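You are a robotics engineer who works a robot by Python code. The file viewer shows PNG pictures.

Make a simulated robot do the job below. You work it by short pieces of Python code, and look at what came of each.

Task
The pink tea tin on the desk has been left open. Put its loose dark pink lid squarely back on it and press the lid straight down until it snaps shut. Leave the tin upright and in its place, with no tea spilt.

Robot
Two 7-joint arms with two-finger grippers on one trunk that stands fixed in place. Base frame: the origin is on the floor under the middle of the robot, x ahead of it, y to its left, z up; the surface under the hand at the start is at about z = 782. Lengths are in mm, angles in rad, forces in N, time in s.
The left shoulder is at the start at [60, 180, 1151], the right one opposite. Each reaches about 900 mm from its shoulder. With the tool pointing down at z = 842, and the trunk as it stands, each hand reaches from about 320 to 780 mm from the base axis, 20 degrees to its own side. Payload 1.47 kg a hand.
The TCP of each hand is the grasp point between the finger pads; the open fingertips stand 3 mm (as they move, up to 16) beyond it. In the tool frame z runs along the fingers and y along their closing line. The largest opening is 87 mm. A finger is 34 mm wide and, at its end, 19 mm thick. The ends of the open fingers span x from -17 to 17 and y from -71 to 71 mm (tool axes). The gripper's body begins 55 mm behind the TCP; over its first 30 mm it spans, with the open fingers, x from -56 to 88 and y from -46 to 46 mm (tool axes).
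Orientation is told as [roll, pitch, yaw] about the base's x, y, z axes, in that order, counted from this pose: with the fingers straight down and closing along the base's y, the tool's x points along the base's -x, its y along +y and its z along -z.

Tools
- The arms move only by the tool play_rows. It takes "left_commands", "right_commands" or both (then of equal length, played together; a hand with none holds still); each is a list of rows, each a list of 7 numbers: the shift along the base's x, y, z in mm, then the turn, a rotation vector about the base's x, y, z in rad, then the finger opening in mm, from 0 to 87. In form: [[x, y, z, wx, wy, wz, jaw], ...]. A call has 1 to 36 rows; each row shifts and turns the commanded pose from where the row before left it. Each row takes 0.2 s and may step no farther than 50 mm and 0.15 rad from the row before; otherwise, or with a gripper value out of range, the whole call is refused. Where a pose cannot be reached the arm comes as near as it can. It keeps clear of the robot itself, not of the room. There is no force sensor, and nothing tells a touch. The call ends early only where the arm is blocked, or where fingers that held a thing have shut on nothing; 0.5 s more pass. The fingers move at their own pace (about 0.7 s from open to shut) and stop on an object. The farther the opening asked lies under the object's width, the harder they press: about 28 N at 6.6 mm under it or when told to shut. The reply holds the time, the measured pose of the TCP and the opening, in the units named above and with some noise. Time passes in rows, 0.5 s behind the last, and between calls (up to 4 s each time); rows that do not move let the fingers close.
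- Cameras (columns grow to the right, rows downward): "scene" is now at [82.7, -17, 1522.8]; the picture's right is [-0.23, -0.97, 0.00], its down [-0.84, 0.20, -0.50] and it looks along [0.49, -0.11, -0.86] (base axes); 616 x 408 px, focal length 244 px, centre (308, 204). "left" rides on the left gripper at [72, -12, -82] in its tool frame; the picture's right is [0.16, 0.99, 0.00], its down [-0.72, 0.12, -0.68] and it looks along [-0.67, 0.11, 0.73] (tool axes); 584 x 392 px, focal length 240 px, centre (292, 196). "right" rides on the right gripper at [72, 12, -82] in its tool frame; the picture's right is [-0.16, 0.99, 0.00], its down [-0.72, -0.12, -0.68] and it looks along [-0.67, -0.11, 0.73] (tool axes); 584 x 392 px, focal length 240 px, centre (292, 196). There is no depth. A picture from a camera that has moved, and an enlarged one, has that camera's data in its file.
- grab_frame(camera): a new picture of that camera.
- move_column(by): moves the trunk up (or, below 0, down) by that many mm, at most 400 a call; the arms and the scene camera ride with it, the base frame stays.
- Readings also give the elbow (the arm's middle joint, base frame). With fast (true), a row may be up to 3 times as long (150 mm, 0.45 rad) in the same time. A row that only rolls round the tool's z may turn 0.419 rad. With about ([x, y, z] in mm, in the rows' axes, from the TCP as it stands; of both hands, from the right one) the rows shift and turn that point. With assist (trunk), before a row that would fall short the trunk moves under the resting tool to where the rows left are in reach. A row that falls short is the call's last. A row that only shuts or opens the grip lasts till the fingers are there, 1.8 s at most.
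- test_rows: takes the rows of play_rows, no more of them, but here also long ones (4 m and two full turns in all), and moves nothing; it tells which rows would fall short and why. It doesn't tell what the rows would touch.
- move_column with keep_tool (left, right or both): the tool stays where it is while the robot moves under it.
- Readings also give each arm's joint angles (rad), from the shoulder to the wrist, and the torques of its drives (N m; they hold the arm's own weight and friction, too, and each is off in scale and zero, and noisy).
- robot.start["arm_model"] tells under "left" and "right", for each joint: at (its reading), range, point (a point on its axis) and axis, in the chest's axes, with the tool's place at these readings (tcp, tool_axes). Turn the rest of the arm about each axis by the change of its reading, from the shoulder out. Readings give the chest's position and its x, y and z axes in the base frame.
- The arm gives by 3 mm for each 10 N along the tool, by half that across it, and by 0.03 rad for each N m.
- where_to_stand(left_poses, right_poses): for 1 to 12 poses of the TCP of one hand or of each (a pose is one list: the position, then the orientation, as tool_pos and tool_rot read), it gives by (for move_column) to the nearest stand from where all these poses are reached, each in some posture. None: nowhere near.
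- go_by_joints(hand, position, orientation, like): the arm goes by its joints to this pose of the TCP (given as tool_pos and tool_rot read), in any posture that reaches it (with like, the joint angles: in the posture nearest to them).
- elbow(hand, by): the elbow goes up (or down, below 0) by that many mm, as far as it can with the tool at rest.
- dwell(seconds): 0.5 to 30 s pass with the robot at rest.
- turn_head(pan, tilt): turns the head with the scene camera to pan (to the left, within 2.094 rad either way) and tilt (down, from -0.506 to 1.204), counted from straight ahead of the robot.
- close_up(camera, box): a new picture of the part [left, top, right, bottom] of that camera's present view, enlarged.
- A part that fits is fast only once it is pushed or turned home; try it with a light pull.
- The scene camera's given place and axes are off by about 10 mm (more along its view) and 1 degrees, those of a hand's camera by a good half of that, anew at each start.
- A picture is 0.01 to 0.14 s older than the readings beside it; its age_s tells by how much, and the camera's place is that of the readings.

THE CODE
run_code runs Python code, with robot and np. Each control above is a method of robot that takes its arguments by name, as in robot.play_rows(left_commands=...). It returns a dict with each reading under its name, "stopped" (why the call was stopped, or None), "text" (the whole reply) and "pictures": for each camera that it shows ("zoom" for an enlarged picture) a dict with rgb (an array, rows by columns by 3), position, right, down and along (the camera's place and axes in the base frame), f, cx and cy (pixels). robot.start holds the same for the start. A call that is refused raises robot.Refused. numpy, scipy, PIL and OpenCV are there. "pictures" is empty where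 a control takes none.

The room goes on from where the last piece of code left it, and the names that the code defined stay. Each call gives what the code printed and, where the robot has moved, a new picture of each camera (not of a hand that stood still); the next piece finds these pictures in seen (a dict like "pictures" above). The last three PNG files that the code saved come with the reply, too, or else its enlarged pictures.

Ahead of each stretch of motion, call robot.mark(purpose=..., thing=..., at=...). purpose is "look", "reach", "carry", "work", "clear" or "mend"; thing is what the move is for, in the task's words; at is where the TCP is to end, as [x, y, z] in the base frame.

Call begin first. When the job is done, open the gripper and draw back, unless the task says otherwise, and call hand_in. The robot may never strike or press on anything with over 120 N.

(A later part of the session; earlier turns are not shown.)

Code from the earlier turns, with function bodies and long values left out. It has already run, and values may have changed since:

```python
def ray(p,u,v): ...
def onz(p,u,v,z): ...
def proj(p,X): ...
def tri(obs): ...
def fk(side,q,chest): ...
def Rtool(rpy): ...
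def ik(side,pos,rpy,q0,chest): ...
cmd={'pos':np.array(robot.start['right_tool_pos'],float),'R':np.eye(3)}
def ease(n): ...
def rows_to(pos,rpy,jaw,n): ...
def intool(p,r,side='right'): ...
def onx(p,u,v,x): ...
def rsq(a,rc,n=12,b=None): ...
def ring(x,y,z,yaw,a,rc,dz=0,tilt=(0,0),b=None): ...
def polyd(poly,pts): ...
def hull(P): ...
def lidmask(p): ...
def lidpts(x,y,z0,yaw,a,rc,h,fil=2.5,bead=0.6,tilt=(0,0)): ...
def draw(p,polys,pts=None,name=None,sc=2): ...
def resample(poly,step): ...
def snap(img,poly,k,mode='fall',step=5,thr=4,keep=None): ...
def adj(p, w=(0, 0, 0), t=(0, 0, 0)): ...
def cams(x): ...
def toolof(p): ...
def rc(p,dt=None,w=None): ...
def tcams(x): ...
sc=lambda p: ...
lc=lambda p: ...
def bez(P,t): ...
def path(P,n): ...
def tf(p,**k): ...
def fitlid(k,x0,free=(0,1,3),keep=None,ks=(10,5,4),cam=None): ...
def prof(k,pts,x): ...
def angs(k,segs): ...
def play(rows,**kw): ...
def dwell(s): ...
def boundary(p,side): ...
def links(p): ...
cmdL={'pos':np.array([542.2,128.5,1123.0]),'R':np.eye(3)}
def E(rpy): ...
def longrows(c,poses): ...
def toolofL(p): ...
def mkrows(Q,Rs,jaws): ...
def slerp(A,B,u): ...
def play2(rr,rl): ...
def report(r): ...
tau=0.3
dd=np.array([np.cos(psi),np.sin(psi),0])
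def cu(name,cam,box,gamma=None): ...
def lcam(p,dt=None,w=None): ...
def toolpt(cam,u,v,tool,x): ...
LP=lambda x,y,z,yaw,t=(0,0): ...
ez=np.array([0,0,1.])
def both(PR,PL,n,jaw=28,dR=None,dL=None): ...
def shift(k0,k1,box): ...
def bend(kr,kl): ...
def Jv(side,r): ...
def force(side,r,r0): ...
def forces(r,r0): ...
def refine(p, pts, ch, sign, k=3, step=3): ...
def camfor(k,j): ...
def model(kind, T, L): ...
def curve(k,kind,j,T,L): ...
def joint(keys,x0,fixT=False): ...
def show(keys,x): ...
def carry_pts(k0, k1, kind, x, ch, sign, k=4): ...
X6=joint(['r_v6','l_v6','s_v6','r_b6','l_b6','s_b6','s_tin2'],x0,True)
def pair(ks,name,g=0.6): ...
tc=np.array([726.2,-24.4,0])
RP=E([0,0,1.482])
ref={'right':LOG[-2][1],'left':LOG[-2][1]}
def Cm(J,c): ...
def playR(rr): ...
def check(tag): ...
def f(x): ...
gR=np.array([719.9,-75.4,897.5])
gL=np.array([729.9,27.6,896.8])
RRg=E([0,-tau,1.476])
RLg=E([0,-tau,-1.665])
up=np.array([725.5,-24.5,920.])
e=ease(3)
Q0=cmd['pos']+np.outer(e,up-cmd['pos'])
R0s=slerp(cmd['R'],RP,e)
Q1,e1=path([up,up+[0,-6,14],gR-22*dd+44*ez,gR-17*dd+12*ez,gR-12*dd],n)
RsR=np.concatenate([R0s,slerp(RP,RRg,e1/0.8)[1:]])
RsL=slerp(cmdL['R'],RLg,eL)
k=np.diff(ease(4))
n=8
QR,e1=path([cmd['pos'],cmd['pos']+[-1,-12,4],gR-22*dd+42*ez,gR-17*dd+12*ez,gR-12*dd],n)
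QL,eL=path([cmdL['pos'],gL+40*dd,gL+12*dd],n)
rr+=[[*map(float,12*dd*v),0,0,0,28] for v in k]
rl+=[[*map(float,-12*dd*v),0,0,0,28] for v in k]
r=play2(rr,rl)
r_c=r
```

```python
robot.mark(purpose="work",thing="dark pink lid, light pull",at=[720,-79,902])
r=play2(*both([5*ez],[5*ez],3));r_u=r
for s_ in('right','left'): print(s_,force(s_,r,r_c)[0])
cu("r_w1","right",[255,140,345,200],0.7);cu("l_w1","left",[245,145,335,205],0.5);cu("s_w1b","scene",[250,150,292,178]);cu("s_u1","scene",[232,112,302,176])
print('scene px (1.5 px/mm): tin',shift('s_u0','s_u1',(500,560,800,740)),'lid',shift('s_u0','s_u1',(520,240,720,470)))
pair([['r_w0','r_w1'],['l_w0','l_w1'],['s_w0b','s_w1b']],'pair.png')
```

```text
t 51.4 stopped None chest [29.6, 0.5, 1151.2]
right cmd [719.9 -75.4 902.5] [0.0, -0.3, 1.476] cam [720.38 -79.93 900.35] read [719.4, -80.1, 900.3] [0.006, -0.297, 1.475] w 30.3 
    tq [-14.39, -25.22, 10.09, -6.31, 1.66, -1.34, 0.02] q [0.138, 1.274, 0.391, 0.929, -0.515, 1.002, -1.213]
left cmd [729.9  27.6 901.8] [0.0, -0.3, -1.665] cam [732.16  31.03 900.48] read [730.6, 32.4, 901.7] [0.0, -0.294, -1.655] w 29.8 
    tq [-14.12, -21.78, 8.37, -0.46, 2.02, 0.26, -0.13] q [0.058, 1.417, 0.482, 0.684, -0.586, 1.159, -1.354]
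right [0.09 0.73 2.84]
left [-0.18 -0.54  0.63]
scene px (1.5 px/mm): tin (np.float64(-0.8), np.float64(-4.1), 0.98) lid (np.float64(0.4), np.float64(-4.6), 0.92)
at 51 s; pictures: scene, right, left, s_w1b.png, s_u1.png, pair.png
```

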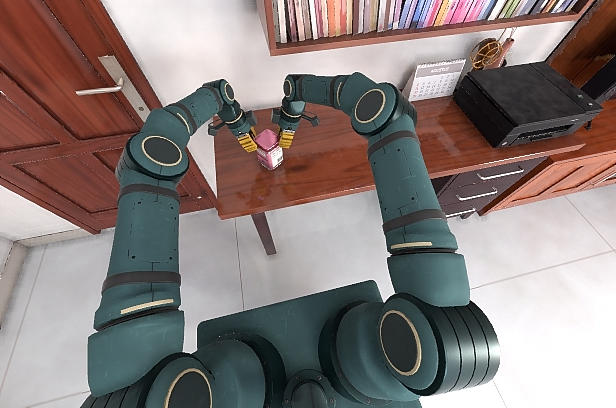

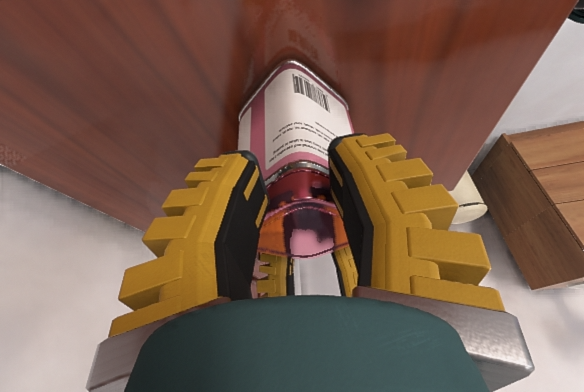

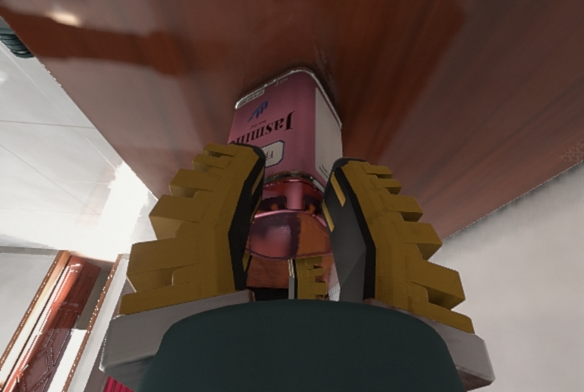

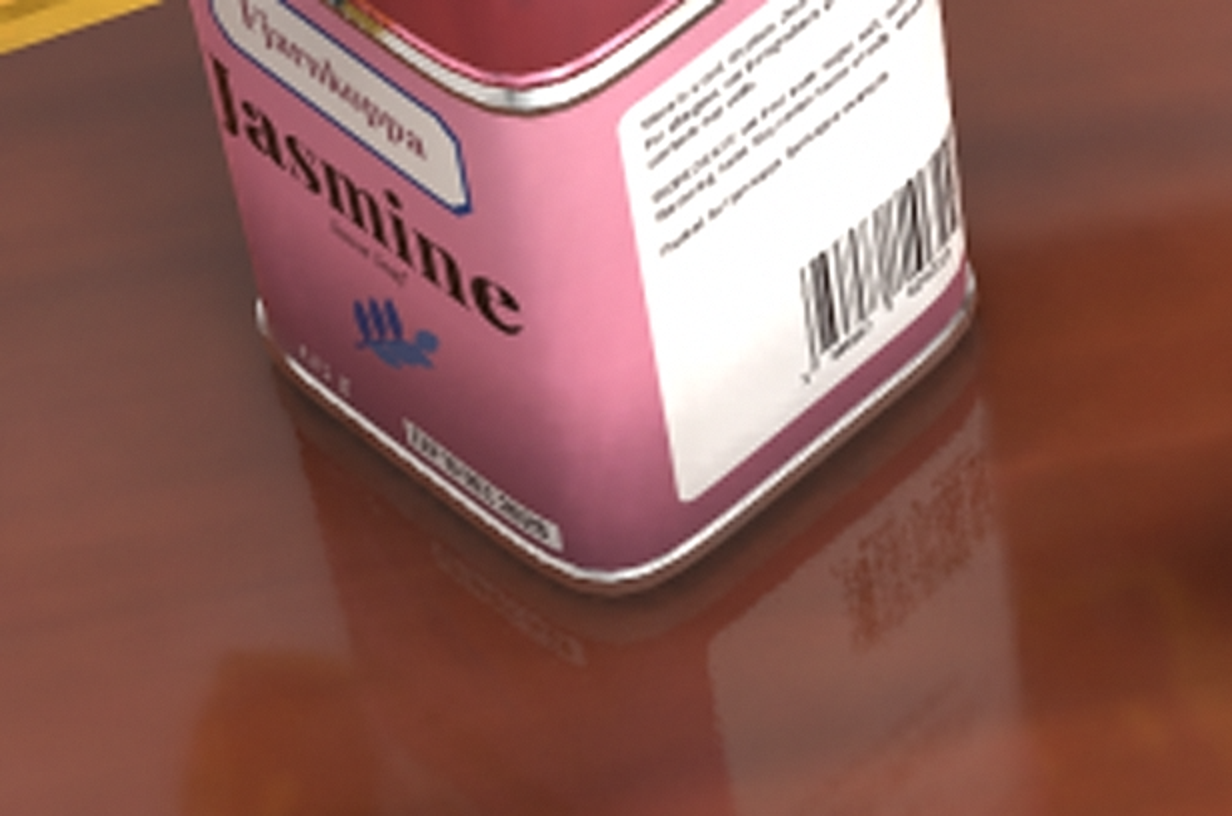

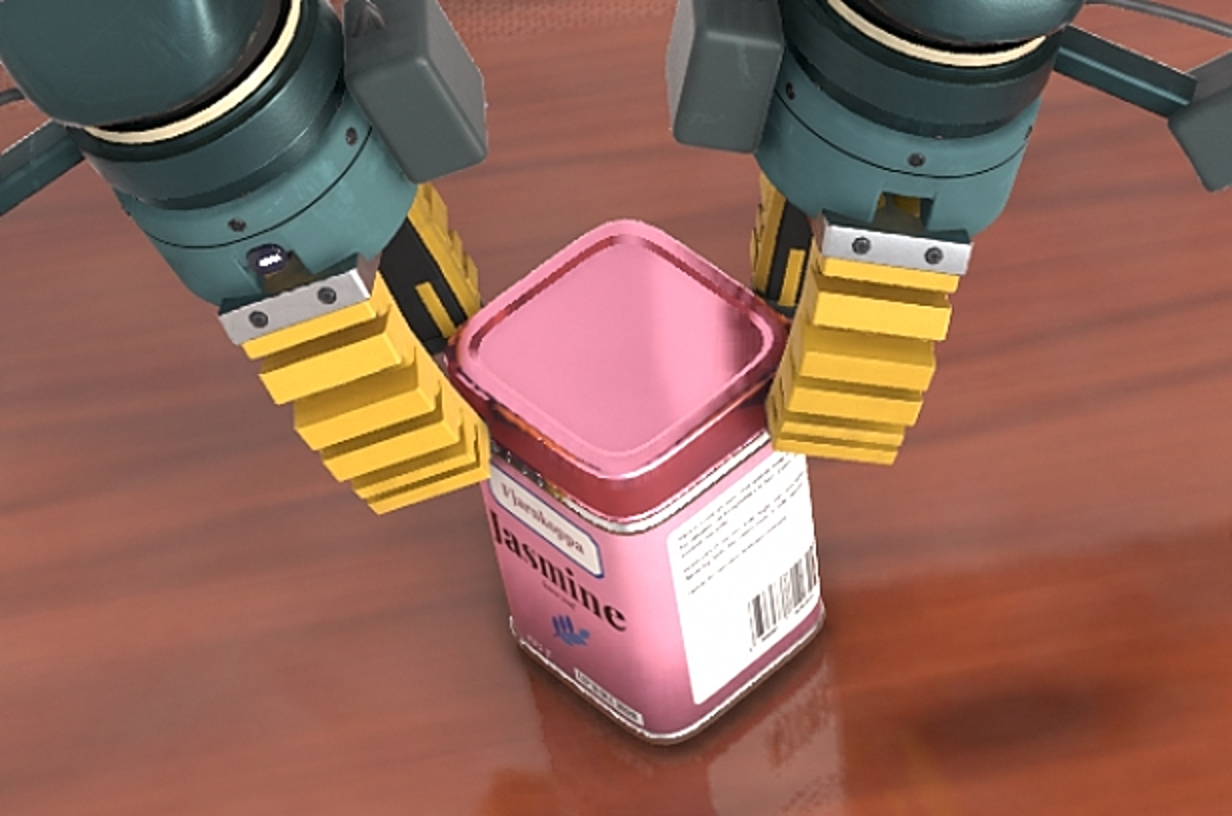

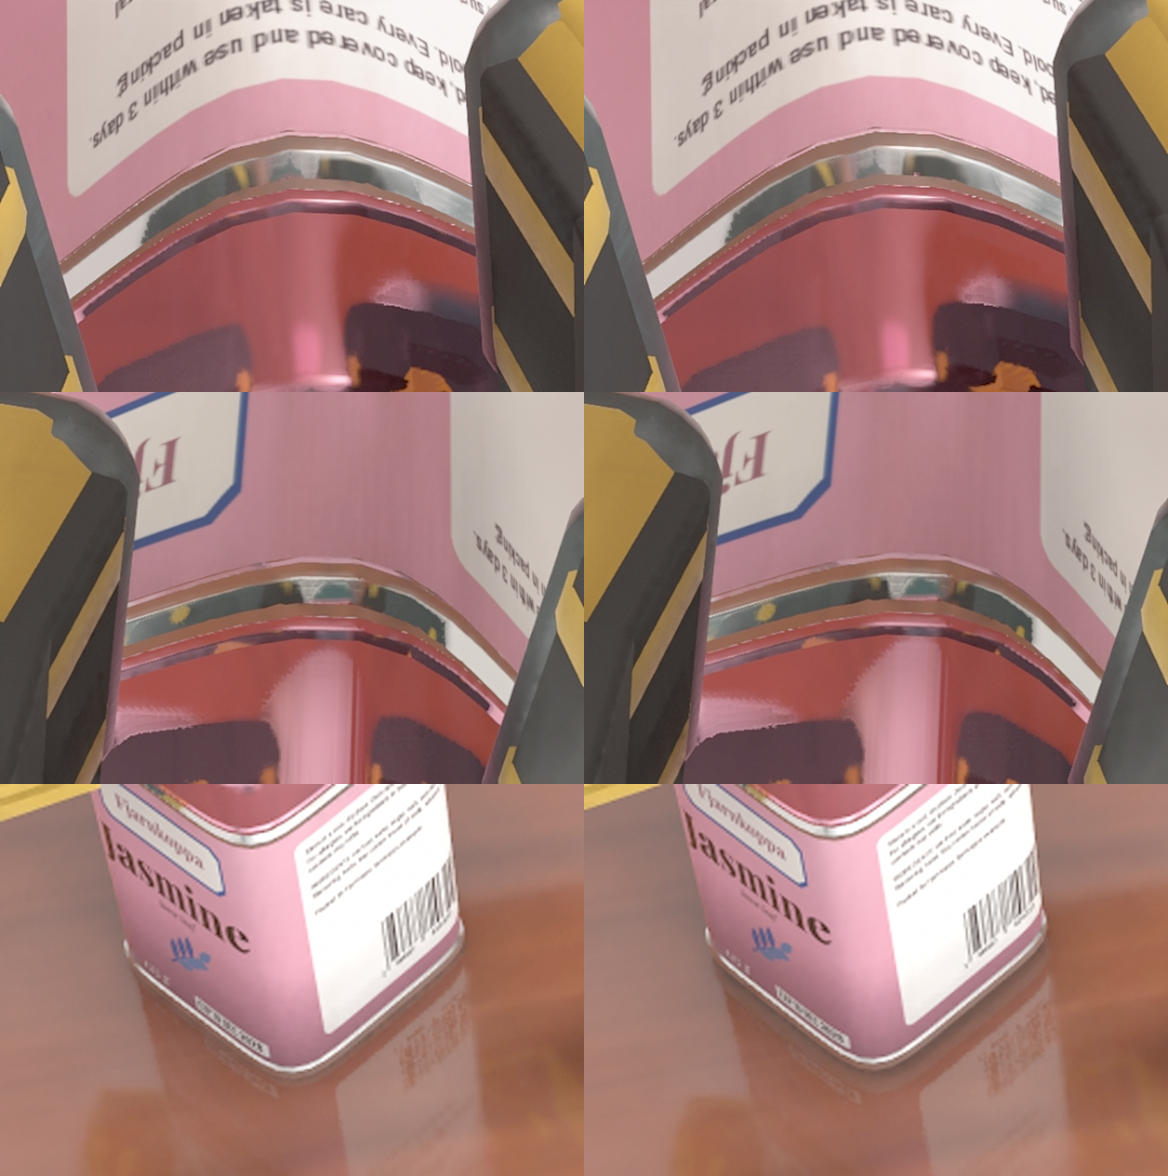

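```python
robot.mark(purpose="carry",thing="pink tea tin",at=[720,-79,897])
r=play2(*both([-5.5*ez],[-5.5*ez],3))
cu("s_u2","scene",[232,112,302,176]);sv=shift('s_u0','s_u2',(500,560,800,740));print('tin',sv)
if abs(sv[1])<1.2 and not r['stopped']:
    robot.mark(purpose="clear",thing="pink tea tin",at=[630,-175,975])
    rr,rl=both([-50*dd,-85*dd+[-20,0,40],np.array([630,-175,975.])-cmd['pos']],[50*dd,85*dd+[-35,0,40],np.array([630,135,975.])-cmdL['pos']],10,jaw=87)
    t=robot.test_rows(right_commands=rr,left_commands=rl);print(t['text'])
    if t['text']=='every row is in reach':
        r=play2(rr,rl)
        cu("s_end_wide","scene",[205,95,400,220]);cu("s_end","scene",[232,112,302,176]);print('tin',shift('s_v6','s_end',(500,560,800,740)))
```

```text
t 52.4 stopped None chest [29.4, 0.4, 1151.3]
right cmd [719.9 -75.4 897. ] [0.0, -0.3, 1.476] cam [720.35 -79.26 897.52] read [719.9, -79.2, 897.7] [0.006, -0.297, 1.475] w 30.3 
    tq [-13.9, -23.67, 9.6, -5.86, 1.56, -1.39, 0.03] q [0.138, 1.283, 0.391, 0.918, -0.515, 1.002, -1.216]
left cmd [729.9  27.6 896.3] [0.0, -0.3, -1.665] cam [731.18  32.27 896.54] read [730.8, 32.0, 895.0] [0.002, -0.294, -1.655] w 29.8 
    tq [-14.21, -20.98, 7.98, -0.24, 1.91, 0.28, -0.04] q [0.059, 1.426, 0.48, 0.679, -0.586, 1.154, -1.36]
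tin (np.float64(-0.1), np.float64(0.4), 0.99)
every row is in reach
t 55.0 stopped None chest [28.8, -0.2, 1150.3]
right cmd [ 630. -175.  975.] [0.0, -0.3, 1.476] cam [ 630.59 -174.91  975.41] read [631.2, -176.0, 975.6] [0.0, -0.301, 1.477] w 87.1 
    tq [-7.73, -21.96, 7.05, -6.18, 0.31, -0.02, -0.13] q [0.351, 0.859, 0.419, 1.482, -0.482, 0.873, -1.236]
left cmd [630. 135. 975.] [0.0, -0.3, -1.665] cam [629.17 134.4  974.15] read [629.2, 135.2, 973.2] [-0.002, -0.305, -1.663] w 86.8 
    tq [-6.83, -20.54, 6.68, -3.65, 0.3, -0.26, 0.01] q [0.339, 0.929, 0.52, 1.447, -0.572, 0.951, -1.295]
tin (np.float64(-4.3), np.float64(-0.9), 0.9)
at 55 s; pictures: scene, right, left, s_u2.png, s_end_wide.png, s_end.png
```

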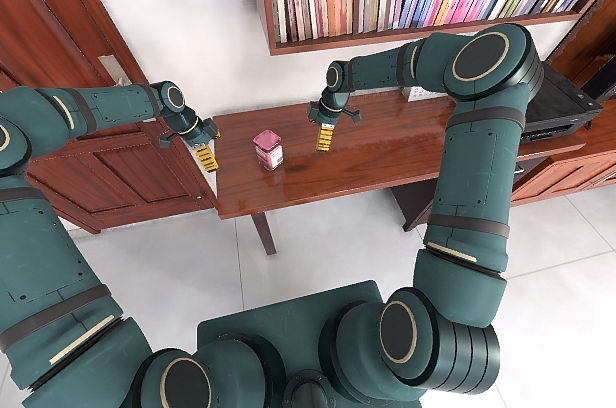

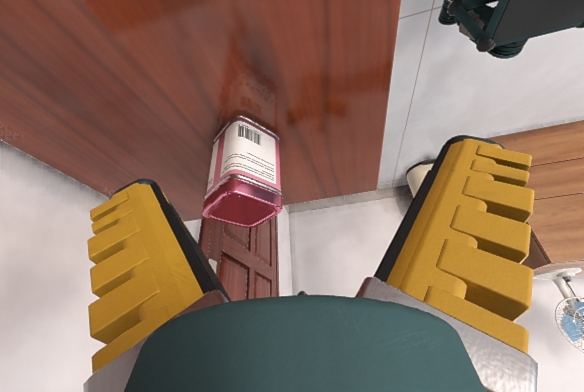

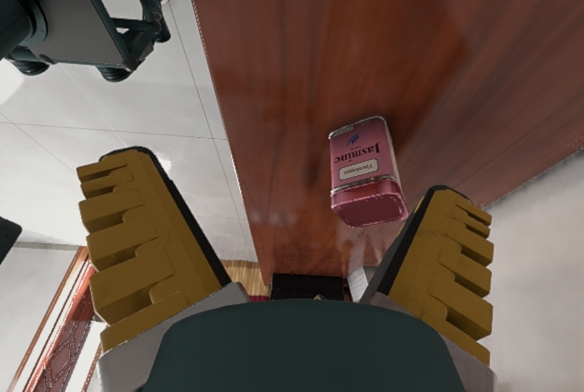

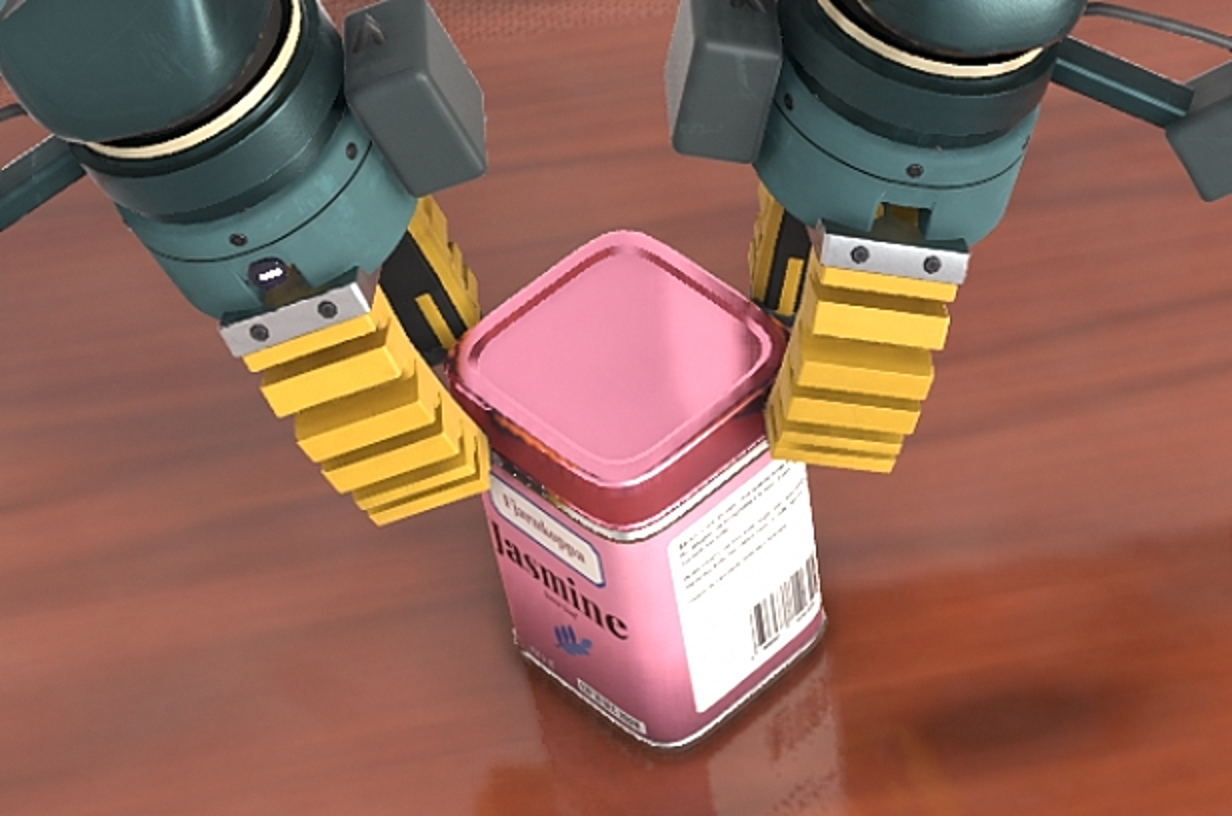

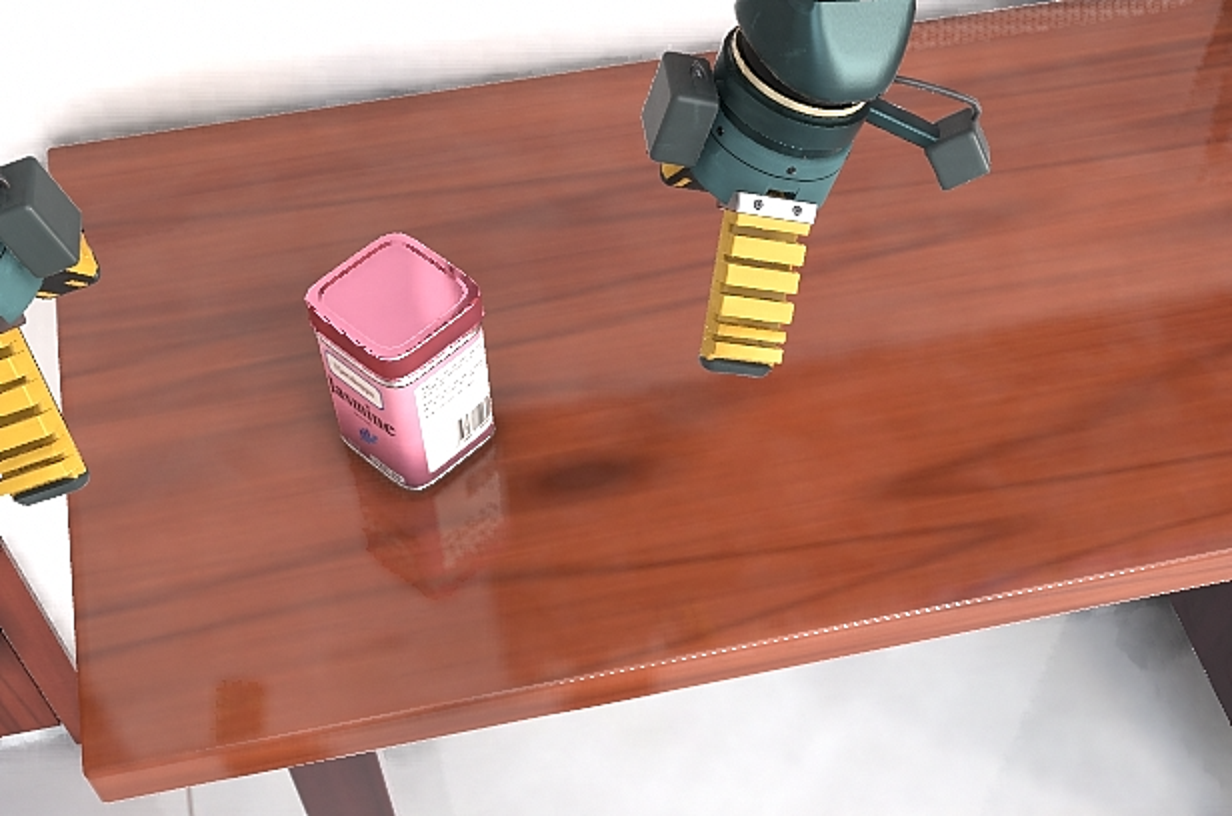

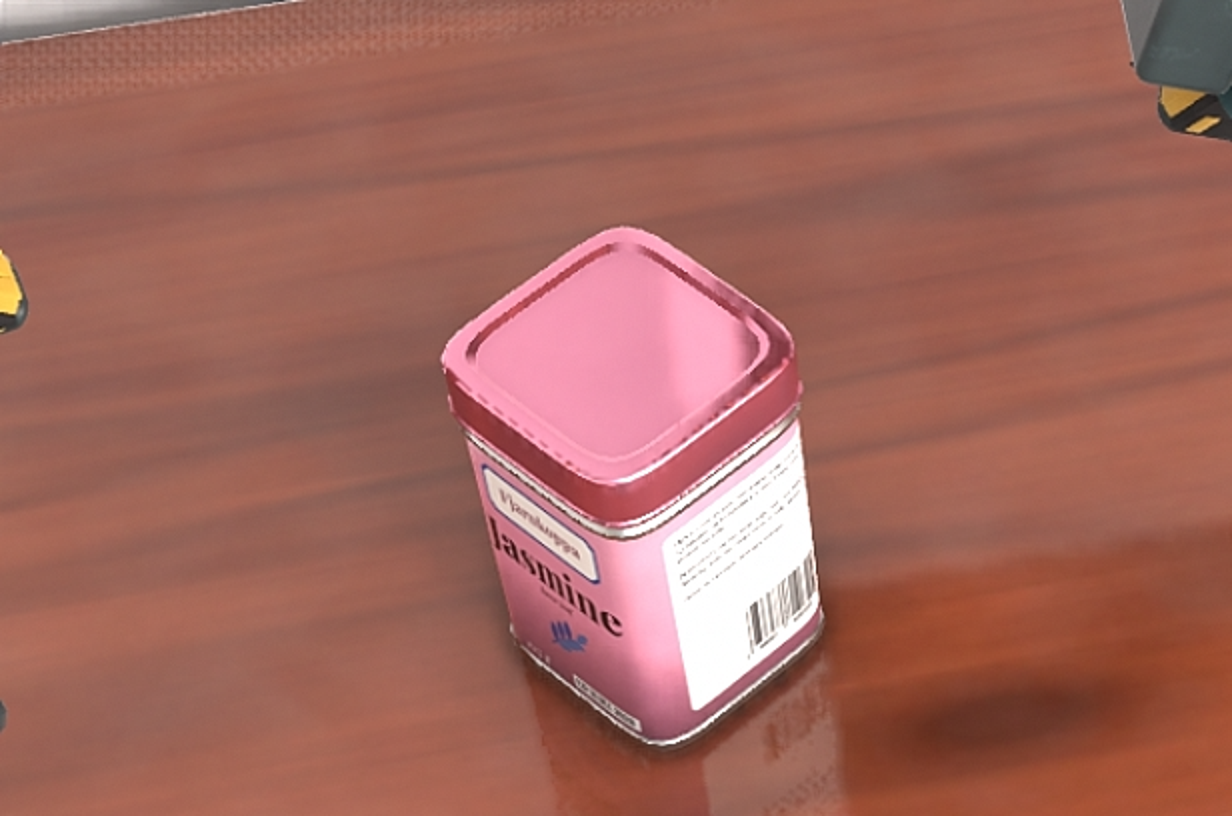

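```python
cu("r_end","right",[185,105,305,235],0.7);cu("l_end","left",[310,105,430,235],0.6)
a,_,_=fitlid('s_end',[X6[0],X6[1],878.9,0.64,0,0],(0,1,3),cam=camfor('s_end',X6[32:38]),keep=lambda q:q[1]<195,ks=(5,3,2))
print('moved',(a[:2]-X6[:2]).round(1),'turned deg',np.degrees(a[3]-X6[3]).round(1))
```

```text
s_end [727.772, -23.896, 878.9, 0.608, 0.0, 0.0] 0.27
moved [1.4 0.4] turned deg -3.9
at 55 s; pictures: r_end.png, l_end.png
```

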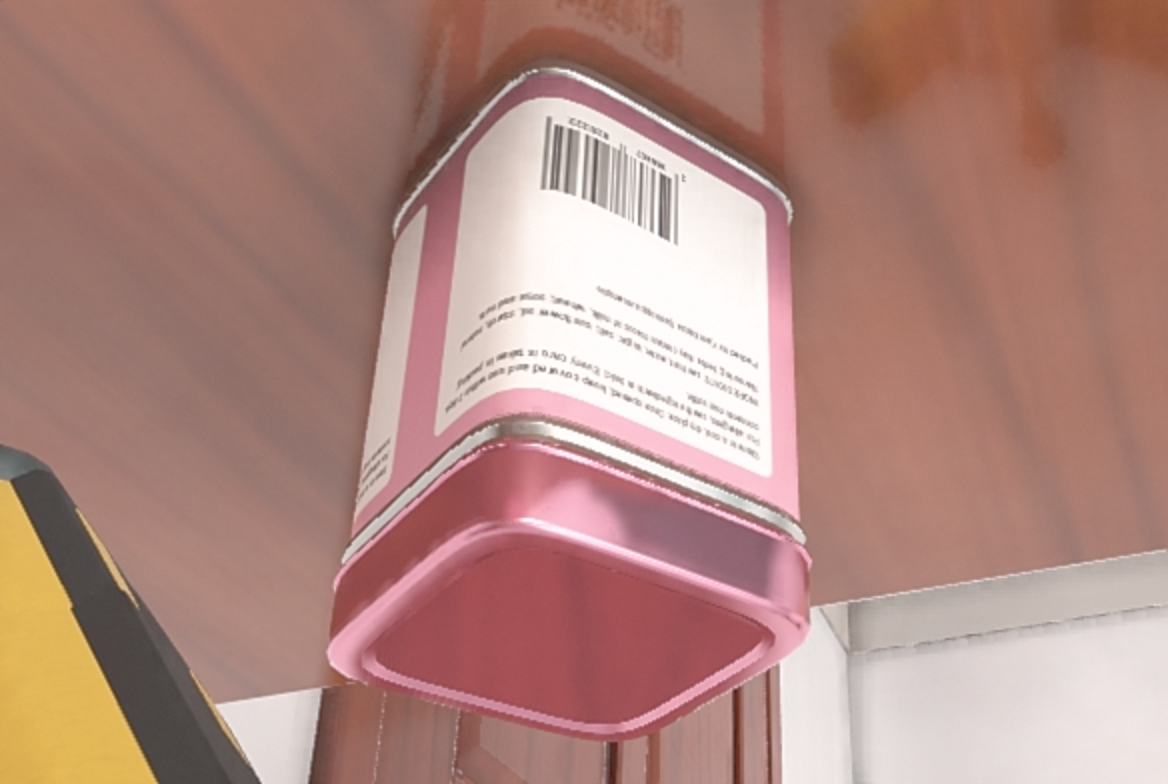

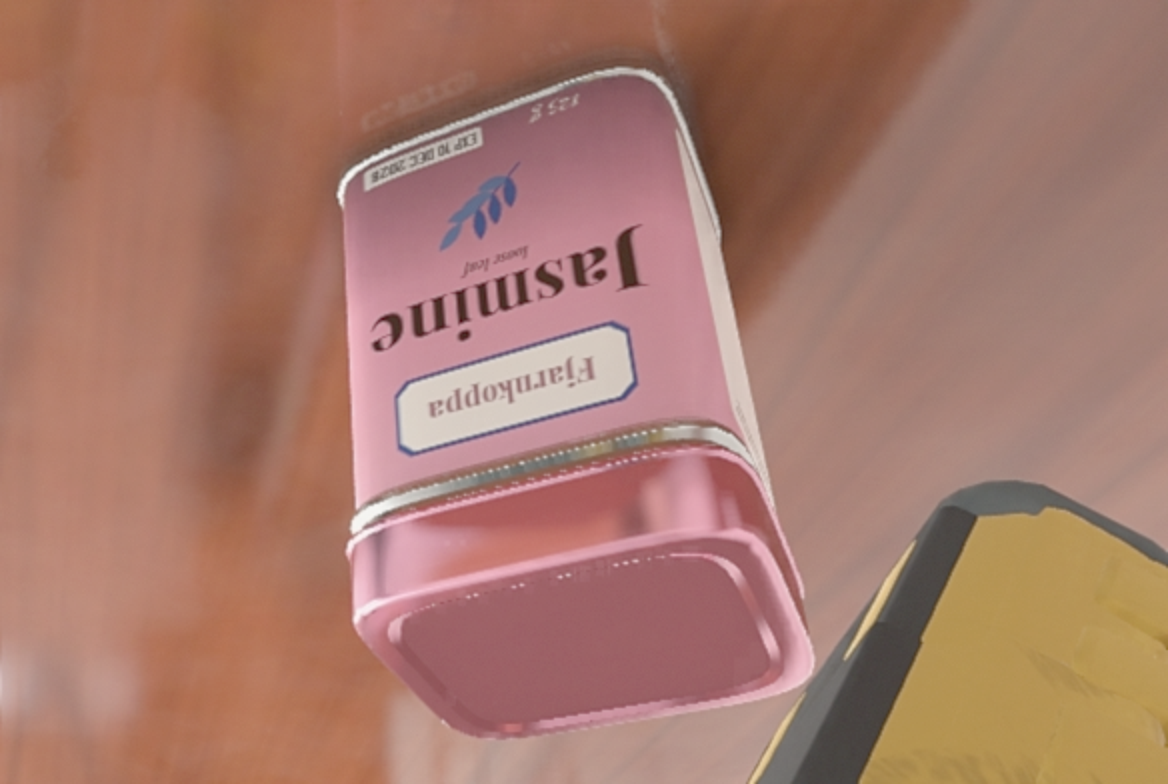

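Request:
hand_in()

```text
Handed in.
```

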